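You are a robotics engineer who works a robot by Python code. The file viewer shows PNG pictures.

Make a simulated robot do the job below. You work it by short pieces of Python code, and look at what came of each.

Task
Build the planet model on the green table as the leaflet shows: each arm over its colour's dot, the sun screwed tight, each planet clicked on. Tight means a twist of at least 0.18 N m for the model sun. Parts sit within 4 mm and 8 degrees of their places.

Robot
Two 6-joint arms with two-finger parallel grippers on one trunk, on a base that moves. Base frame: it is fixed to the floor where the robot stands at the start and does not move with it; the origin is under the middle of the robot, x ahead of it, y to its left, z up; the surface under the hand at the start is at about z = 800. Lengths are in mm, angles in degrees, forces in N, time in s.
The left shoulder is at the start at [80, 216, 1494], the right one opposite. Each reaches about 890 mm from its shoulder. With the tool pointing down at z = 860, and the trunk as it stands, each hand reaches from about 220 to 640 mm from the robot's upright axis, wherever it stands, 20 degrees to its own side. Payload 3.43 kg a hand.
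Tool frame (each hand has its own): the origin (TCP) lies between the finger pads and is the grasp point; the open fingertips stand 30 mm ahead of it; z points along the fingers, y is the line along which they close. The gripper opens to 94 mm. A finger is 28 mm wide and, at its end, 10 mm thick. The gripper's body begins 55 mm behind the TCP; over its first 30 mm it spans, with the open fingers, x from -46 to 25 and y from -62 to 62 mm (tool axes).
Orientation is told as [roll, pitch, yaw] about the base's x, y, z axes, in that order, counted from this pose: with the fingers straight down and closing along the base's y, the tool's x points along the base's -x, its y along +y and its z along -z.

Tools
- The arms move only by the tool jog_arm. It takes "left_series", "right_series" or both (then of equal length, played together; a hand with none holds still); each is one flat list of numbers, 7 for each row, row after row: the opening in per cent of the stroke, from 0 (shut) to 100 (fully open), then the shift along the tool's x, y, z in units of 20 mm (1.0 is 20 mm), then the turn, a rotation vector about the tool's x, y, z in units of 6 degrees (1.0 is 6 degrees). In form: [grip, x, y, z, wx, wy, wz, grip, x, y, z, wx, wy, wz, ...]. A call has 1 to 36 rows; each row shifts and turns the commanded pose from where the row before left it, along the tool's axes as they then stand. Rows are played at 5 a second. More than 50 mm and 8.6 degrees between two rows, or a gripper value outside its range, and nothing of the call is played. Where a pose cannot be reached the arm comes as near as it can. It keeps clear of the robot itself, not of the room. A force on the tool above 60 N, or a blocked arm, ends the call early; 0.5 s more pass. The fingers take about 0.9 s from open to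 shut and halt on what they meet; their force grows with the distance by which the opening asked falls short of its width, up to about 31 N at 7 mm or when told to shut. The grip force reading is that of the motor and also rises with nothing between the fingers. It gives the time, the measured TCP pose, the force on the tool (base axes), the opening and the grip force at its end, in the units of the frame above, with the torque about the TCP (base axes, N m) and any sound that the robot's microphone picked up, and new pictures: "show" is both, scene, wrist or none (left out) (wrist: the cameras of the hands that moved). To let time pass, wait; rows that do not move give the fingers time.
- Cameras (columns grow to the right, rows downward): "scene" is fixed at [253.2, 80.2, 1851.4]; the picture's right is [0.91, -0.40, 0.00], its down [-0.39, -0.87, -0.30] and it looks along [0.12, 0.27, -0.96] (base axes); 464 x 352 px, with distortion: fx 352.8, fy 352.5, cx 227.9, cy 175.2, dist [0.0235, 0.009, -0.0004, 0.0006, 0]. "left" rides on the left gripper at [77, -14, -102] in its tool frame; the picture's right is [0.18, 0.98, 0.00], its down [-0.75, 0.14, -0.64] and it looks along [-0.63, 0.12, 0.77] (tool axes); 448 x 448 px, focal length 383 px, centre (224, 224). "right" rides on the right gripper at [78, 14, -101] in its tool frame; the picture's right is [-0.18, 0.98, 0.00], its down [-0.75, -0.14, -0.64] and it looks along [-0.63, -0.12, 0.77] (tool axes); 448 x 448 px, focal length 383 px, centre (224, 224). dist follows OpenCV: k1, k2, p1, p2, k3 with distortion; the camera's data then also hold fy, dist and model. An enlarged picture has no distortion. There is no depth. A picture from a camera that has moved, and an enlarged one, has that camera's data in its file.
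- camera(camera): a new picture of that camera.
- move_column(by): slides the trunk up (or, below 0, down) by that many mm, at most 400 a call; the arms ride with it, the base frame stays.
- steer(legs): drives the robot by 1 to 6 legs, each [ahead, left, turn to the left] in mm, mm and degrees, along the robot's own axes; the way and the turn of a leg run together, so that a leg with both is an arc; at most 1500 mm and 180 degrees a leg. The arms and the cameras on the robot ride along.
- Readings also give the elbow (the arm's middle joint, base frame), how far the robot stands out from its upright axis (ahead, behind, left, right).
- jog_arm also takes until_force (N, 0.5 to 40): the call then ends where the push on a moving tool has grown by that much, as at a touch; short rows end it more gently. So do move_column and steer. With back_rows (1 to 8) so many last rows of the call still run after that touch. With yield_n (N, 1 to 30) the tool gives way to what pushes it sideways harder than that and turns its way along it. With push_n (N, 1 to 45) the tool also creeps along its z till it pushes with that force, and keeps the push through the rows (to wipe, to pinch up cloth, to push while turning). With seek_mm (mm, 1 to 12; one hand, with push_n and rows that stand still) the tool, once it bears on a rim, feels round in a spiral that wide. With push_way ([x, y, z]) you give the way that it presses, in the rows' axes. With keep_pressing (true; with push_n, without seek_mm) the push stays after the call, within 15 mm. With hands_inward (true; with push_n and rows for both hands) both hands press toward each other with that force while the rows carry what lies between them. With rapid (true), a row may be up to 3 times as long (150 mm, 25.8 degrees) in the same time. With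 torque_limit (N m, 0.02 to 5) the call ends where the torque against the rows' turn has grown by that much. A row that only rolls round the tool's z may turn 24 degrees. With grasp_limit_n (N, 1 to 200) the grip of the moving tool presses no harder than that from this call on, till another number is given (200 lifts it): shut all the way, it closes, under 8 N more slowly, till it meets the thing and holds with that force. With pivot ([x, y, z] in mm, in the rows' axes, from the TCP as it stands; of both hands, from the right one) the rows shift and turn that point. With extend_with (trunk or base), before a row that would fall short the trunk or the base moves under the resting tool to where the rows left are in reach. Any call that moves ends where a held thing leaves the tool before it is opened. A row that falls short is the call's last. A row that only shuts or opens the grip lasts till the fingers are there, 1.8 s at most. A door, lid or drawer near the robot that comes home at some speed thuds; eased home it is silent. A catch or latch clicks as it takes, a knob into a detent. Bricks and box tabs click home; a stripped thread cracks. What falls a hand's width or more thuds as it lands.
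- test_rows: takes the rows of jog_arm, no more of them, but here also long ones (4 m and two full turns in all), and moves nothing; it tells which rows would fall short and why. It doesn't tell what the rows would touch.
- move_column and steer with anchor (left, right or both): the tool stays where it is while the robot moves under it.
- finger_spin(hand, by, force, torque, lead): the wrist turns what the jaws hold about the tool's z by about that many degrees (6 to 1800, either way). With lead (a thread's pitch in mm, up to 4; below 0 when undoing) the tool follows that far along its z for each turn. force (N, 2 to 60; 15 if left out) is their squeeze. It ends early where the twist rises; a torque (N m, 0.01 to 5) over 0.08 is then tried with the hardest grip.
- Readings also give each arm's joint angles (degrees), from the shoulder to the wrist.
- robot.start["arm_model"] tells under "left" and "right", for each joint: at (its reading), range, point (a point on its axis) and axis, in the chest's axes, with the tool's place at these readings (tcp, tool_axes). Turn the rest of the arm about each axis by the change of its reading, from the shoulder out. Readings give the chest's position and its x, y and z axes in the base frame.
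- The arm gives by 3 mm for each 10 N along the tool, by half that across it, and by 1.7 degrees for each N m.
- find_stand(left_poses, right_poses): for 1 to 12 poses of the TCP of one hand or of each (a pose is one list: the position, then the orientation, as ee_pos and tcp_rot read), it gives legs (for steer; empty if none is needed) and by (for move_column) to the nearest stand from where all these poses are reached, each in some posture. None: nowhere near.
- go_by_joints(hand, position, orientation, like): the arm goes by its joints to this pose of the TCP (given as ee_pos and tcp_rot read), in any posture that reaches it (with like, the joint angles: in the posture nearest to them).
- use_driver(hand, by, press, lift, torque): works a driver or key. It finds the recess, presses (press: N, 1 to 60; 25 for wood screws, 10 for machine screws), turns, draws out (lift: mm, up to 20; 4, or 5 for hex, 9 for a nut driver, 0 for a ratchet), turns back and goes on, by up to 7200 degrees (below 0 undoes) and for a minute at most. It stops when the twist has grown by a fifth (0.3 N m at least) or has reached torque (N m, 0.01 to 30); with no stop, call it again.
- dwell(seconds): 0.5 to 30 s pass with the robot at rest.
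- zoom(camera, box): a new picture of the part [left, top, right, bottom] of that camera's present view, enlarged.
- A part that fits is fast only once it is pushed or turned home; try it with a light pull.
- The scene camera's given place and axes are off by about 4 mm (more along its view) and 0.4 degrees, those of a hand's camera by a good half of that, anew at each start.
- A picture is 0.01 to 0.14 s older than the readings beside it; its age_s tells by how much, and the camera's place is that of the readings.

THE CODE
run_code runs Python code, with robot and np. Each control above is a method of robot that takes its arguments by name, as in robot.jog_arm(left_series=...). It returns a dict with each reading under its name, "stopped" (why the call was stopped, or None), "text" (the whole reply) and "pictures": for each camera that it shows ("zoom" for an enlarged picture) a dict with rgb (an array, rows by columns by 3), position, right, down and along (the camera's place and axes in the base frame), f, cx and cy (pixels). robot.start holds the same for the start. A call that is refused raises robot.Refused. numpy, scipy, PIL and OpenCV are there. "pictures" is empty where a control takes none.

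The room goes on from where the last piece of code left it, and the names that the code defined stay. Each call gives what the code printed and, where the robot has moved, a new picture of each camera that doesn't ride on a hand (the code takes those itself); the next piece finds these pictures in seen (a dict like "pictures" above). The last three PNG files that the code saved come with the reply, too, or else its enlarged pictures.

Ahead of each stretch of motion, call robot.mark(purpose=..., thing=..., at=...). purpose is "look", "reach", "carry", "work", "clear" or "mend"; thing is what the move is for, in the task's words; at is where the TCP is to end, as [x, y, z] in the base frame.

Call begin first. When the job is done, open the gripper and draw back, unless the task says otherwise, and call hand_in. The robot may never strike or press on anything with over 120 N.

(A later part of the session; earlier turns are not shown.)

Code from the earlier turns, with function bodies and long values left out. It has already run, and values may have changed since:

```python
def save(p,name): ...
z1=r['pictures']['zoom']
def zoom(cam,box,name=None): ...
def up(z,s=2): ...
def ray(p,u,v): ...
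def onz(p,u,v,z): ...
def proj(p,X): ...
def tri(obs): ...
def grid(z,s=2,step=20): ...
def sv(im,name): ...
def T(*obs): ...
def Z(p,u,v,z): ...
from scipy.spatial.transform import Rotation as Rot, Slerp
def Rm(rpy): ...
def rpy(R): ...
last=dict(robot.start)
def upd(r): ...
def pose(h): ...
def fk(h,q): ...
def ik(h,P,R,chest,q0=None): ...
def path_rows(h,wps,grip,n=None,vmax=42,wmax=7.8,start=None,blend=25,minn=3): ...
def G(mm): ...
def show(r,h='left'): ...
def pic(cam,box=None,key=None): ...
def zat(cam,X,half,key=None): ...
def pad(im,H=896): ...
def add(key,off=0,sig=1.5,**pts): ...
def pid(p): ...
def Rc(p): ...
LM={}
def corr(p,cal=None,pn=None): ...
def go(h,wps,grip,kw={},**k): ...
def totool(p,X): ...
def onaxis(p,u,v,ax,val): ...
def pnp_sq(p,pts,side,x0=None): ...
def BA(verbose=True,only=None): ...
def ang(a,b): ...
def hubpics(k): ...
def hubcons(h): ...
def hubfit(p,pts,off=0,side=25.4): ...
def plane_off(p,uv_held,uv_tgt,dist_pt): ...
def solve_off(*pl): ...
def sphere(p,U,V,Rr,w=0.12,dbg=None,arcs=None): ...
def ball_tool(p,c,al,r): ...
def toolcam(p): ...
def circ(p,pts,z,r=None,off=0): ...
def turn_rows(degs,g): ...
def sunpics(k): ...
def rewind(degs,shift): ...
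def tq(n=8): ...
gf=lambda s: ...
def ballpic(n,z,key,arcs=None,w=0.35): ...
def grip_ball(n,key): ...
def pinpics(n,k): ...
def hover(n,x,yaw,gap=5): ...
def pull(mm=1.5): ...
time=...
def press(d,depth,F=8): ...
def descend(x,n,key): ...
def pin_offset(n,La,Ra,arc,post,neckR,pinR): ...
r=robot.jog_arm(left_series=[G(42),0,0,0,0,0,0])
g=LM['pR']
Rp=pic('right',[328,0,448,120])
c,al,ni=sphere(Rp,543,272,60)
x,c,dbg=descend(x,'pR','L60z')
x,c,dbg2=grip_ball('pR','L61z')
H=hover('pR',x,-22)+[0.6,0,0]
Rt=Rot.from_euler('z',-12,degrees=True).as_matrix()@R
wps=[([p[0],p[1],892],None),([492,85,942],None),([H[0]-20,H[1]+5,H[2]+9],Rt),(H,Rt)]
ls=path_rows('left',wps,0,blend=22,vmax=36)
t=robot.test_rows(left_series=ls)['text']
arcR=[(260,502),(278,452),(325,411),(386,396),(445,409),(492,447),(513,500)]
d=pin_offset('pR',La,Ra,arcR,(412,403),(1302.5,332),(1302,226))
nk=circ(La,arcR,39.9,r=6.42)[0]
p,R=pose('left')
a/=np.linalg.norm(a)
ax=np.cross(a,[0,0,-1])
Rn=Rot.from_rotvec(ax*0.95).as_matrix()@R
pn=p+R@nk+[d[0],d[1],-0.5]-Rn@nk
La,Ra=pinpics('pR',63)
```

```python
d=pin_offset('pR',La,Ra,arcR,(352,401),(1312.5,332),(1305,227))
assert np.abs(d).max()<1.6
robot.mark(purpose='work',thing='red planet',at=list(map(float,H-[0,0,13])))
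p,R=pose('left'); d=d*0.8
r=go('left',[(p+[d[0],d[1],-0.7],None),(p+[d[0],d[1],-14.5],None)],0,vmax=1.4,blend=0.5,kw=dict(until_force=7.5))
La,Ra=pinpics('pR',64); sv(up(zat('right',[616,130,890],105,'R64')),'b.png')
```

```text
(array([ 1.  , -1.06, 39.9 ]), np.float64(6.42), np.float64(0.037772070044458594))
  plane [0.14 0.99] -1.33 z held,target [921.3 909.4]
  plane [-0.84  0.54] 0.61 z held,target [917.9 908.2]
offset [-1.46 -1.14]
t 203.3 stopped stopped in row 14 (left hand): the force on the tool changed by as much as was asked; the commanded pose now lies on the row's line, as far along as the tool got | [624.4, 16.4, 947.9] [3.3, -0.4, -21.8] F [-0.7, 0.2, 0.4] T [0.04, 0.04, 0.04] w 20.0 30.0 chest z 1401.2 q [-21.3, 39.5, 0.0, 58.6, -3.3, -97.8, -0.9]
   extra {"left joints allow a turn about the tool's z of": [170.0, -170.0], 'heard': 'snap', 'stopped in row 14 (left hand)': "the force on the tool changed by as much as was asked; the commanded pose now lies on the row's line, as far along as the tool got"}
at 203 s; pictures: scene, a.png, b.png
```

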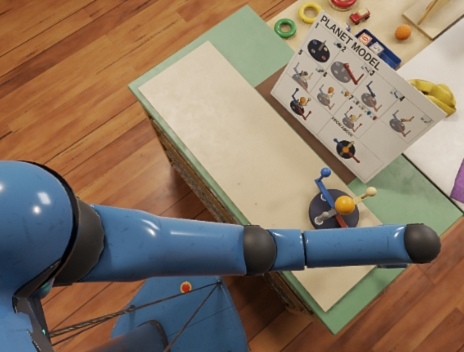

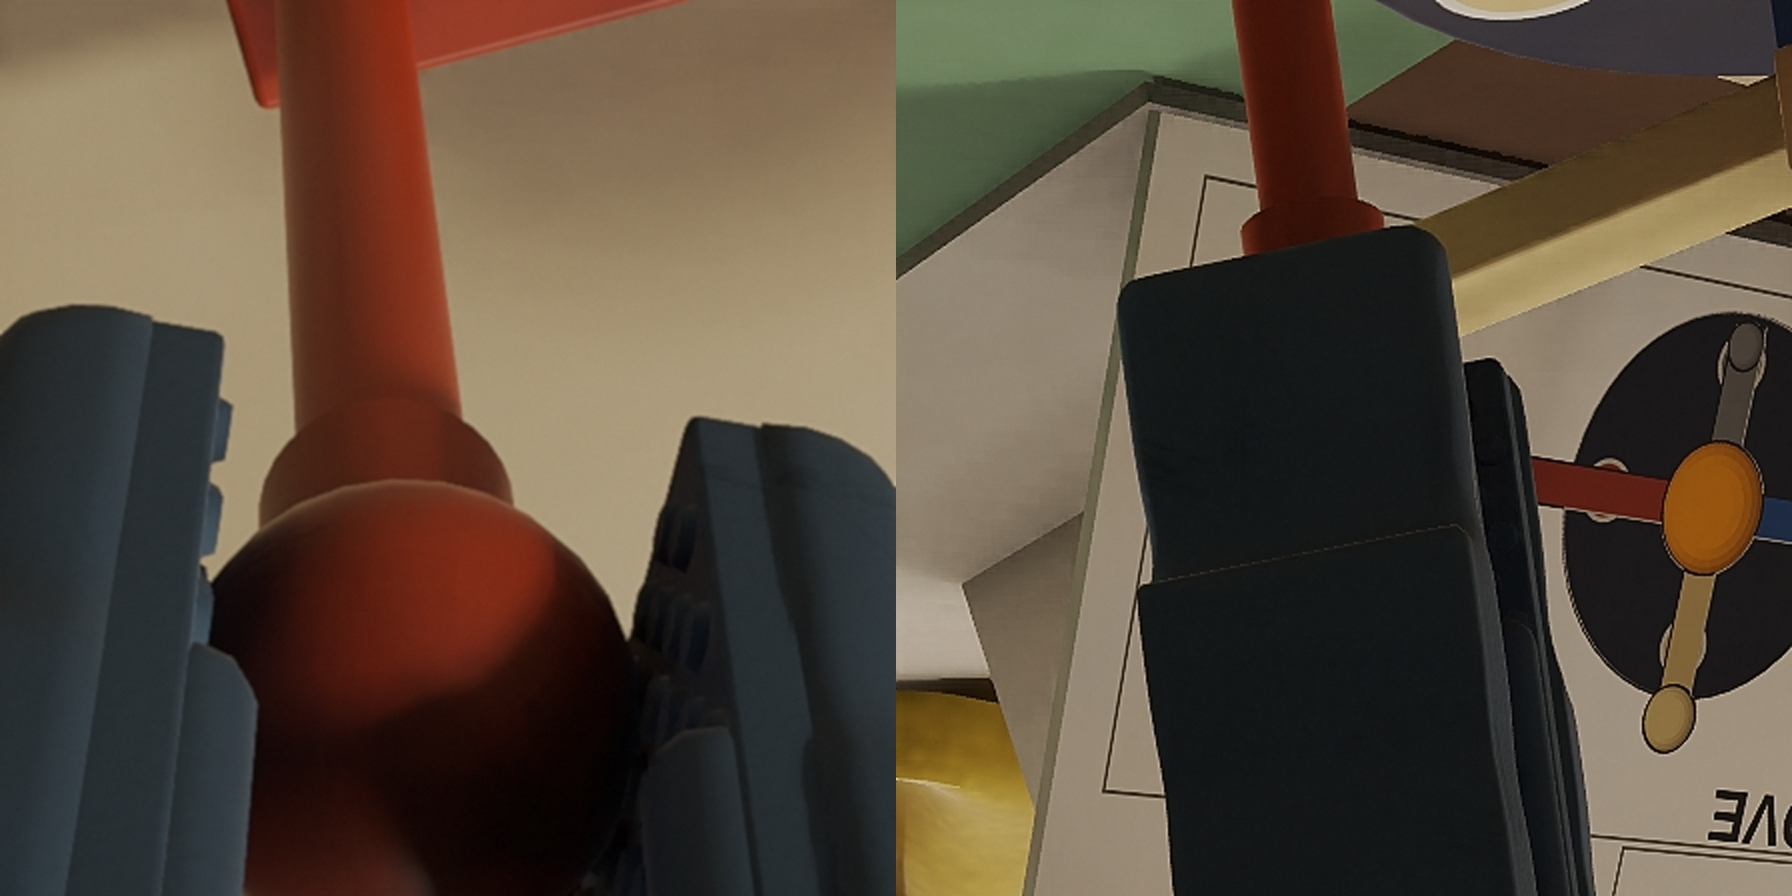

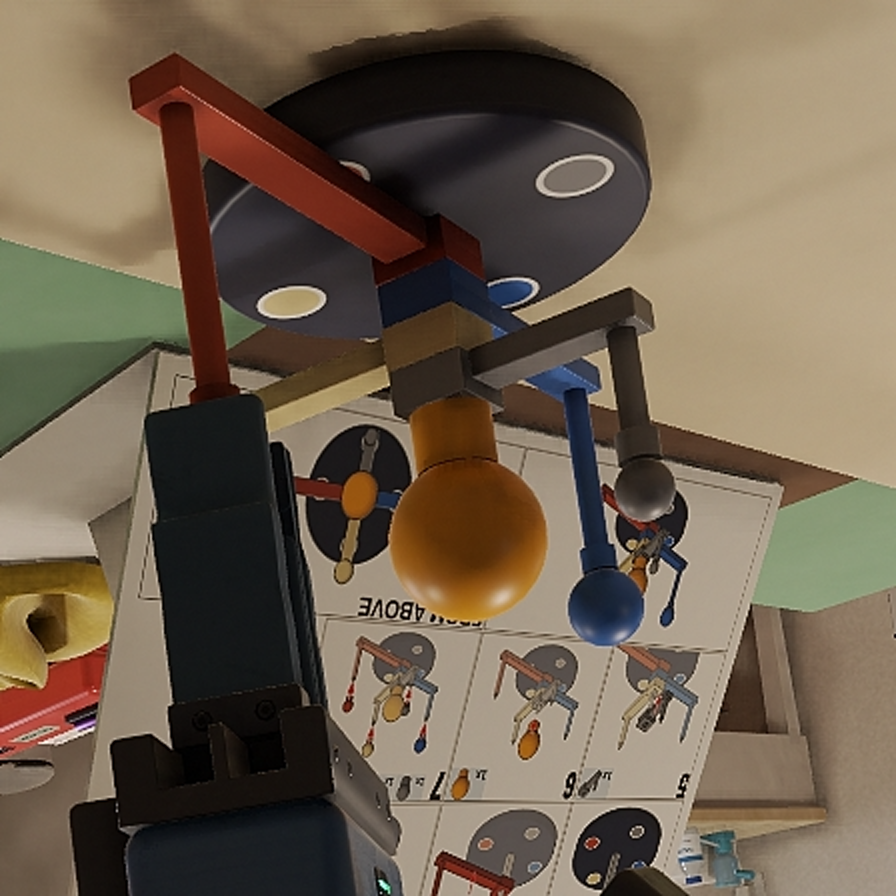

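```python
r=pull(1.5)
assert r['left_mean force'][2]<-1.2
robot.mark(purpose='clear',thing='planet model',at=[555,380,988])
r=robot.jog_arm(left_series=[G(60),0,0,0,0,0,0]); show(r)
p,R=pose('left')
wps=[([p[0],p[1],1010],None),([608,200,1002],[0,0,-10]),([555,380,988],[0,0,0])]
gf=lambda s: G(60) if s<0.3 else 100
ls=path_rows('left',wps,gf,blend=20,vmax=38); t=robot.test_rows(left_series=ls)['text']; print(len(ls)//7,t)
if t.startswith('every'):
    go('left',wps,gf,blend=20,vmax=38); time.sleep(0.3)
    sv(np.hstack([up(zat('right',[616,130,890],105,'R65')),pad(up(pic('scene',[280,160,406,256])))]),'a.png')
```

```text
t 204.1 stopped None | [624.5, 16.4, 948.0] [3.3, -0.3, -21.7] F [0.7, 0.3, -3.7] T [-0.03, -0.01, 0.04] w 20.0 30.0 chest z 1401.0 q [-21.3, 39.5, 0.0, 58.8, -3.3, -98.0, -0.9]
   extra {'left_mean force': [-0.22, -0.15, -3.5], 'right_mean force': [-0.4, -0.08, 0.31], "left joints allow a turn about the tool's z of": [170.0, -170.0]}
t 205.1 stopped None | [624.7, 16.1, 950.1] [3.3, -0.2, -21.7] F [-0.4, 0.1, -0.3] T [0.02, 0.0, 0.0] w 60.2 0.1 chest z 1401.1 q [-21.3, 39.6, 0.0, 58.8, -3.3, -98.1, -0.9]
   extra {'left_mean force': [-0.3, 0.27, -1.55], 'right_mean force': [-0.02, 0.38, -0.04], "left joints allow a turn about the tool's z of": [170.0, -170.0]}
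15 every row is in reach
t 208.4 stopped None | [555.5, 379.7, 987.4] [0.0, -0.3, -0.1] F [0.1, 0.0, 0.4] T [0.02, 0.03, 0.01] w 94.1 0.0 chest z 1401.1 q [19.0, 27.1, 0.0, 87.3, 0.0, -114.3, -19.1]
   extra {"left joints allow a turn about the tool's z of": [150.0, -190.0]}
at 208 s; pictures: scene, a.png
```

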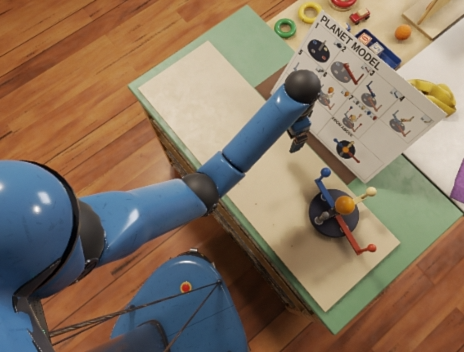

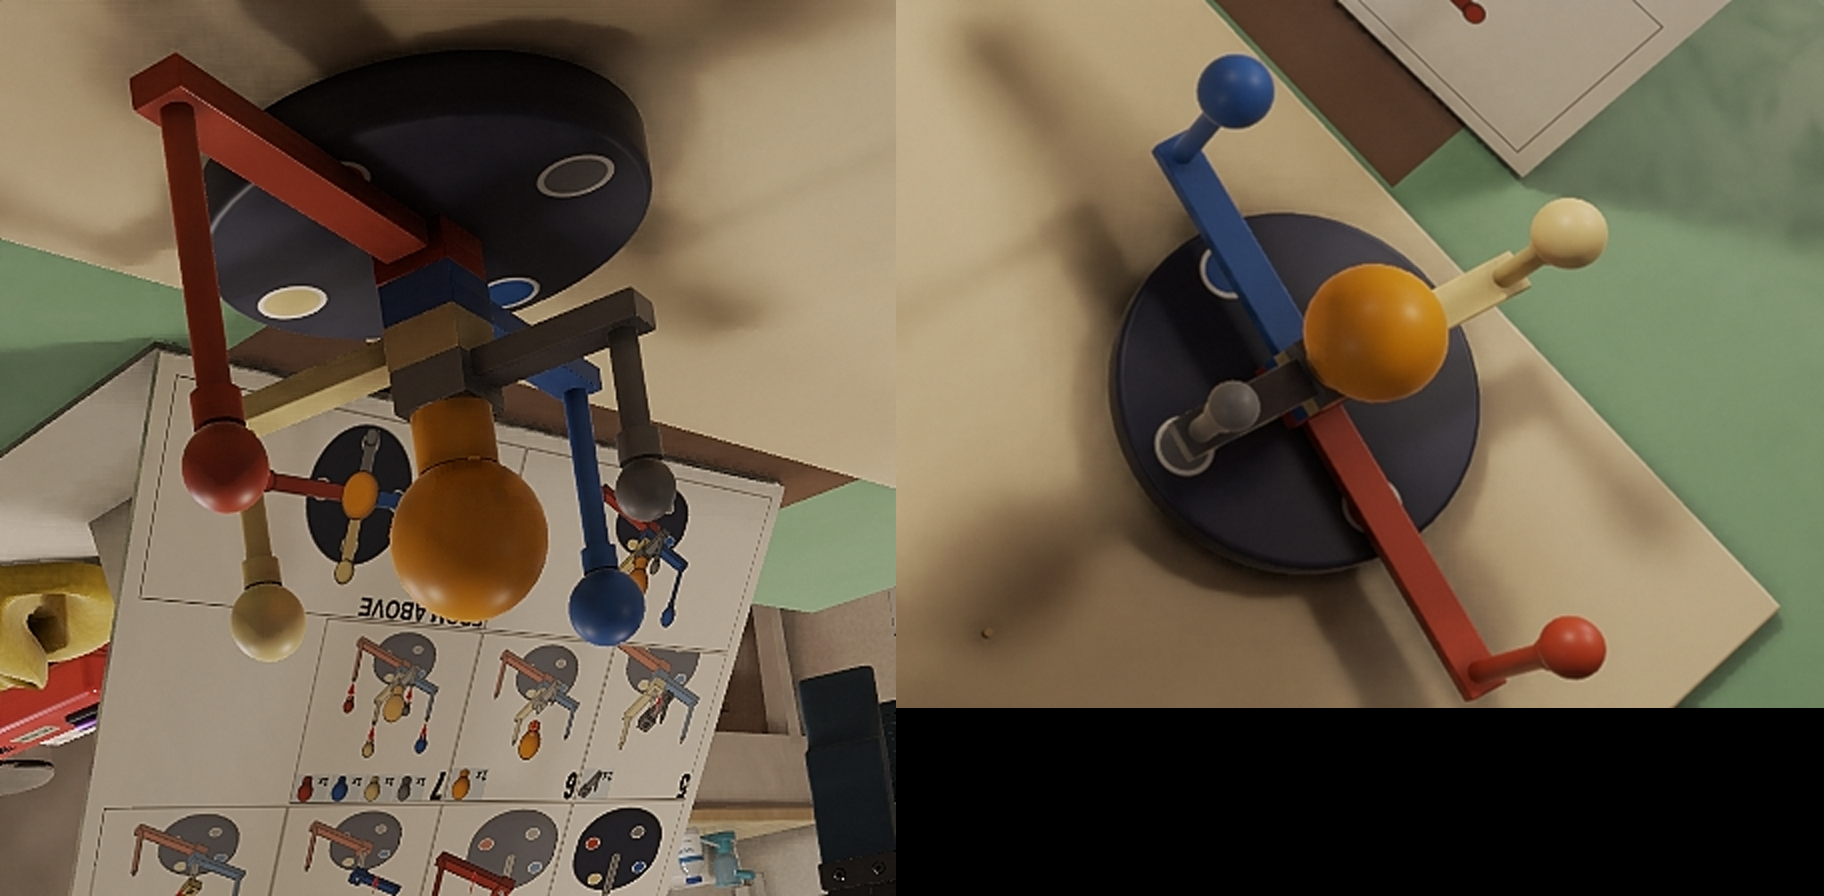

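```python
a=pic('scene',[225,170,335,254]); b=pic('scene',[265,5,455,190])
print(2*proj(corr(a),[[*LM[k][:2],811] for k in('pC','pR','pG','pB')]))
sv(up(a),'a.png'); sv(np.hstack([up(z1),up(b)]),'b.png')
```

```text
[[116.58 116.98]
 [260.28 284.25]
 [409.13 458.42]
 [563.36 639.48]]
at 208 s; pictures: a.png, b.png
```

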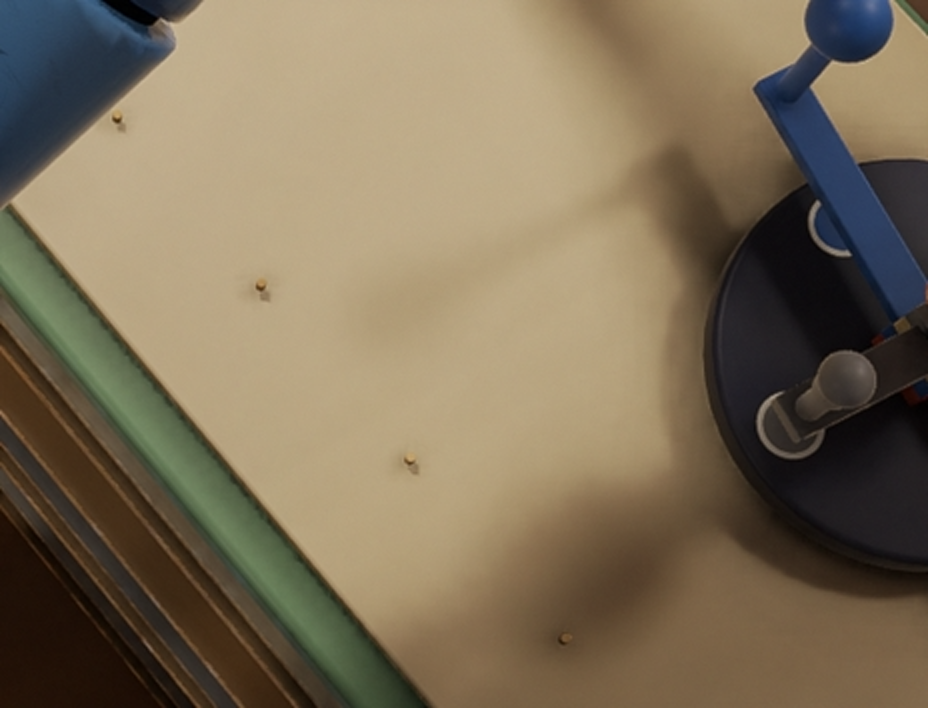

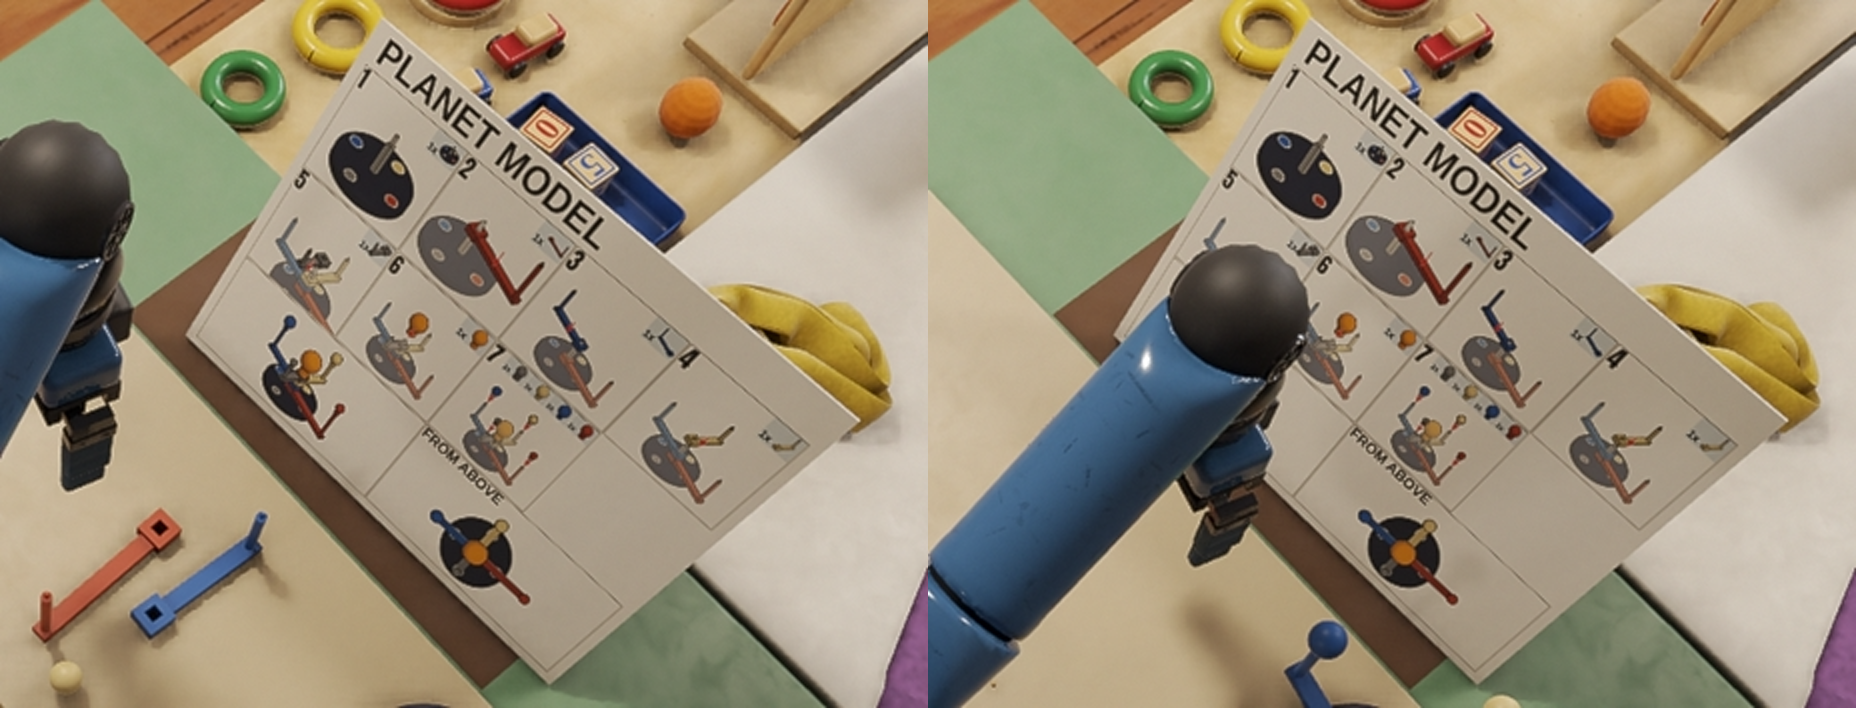

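Request:
hand_in()

```text
Handed in.
```

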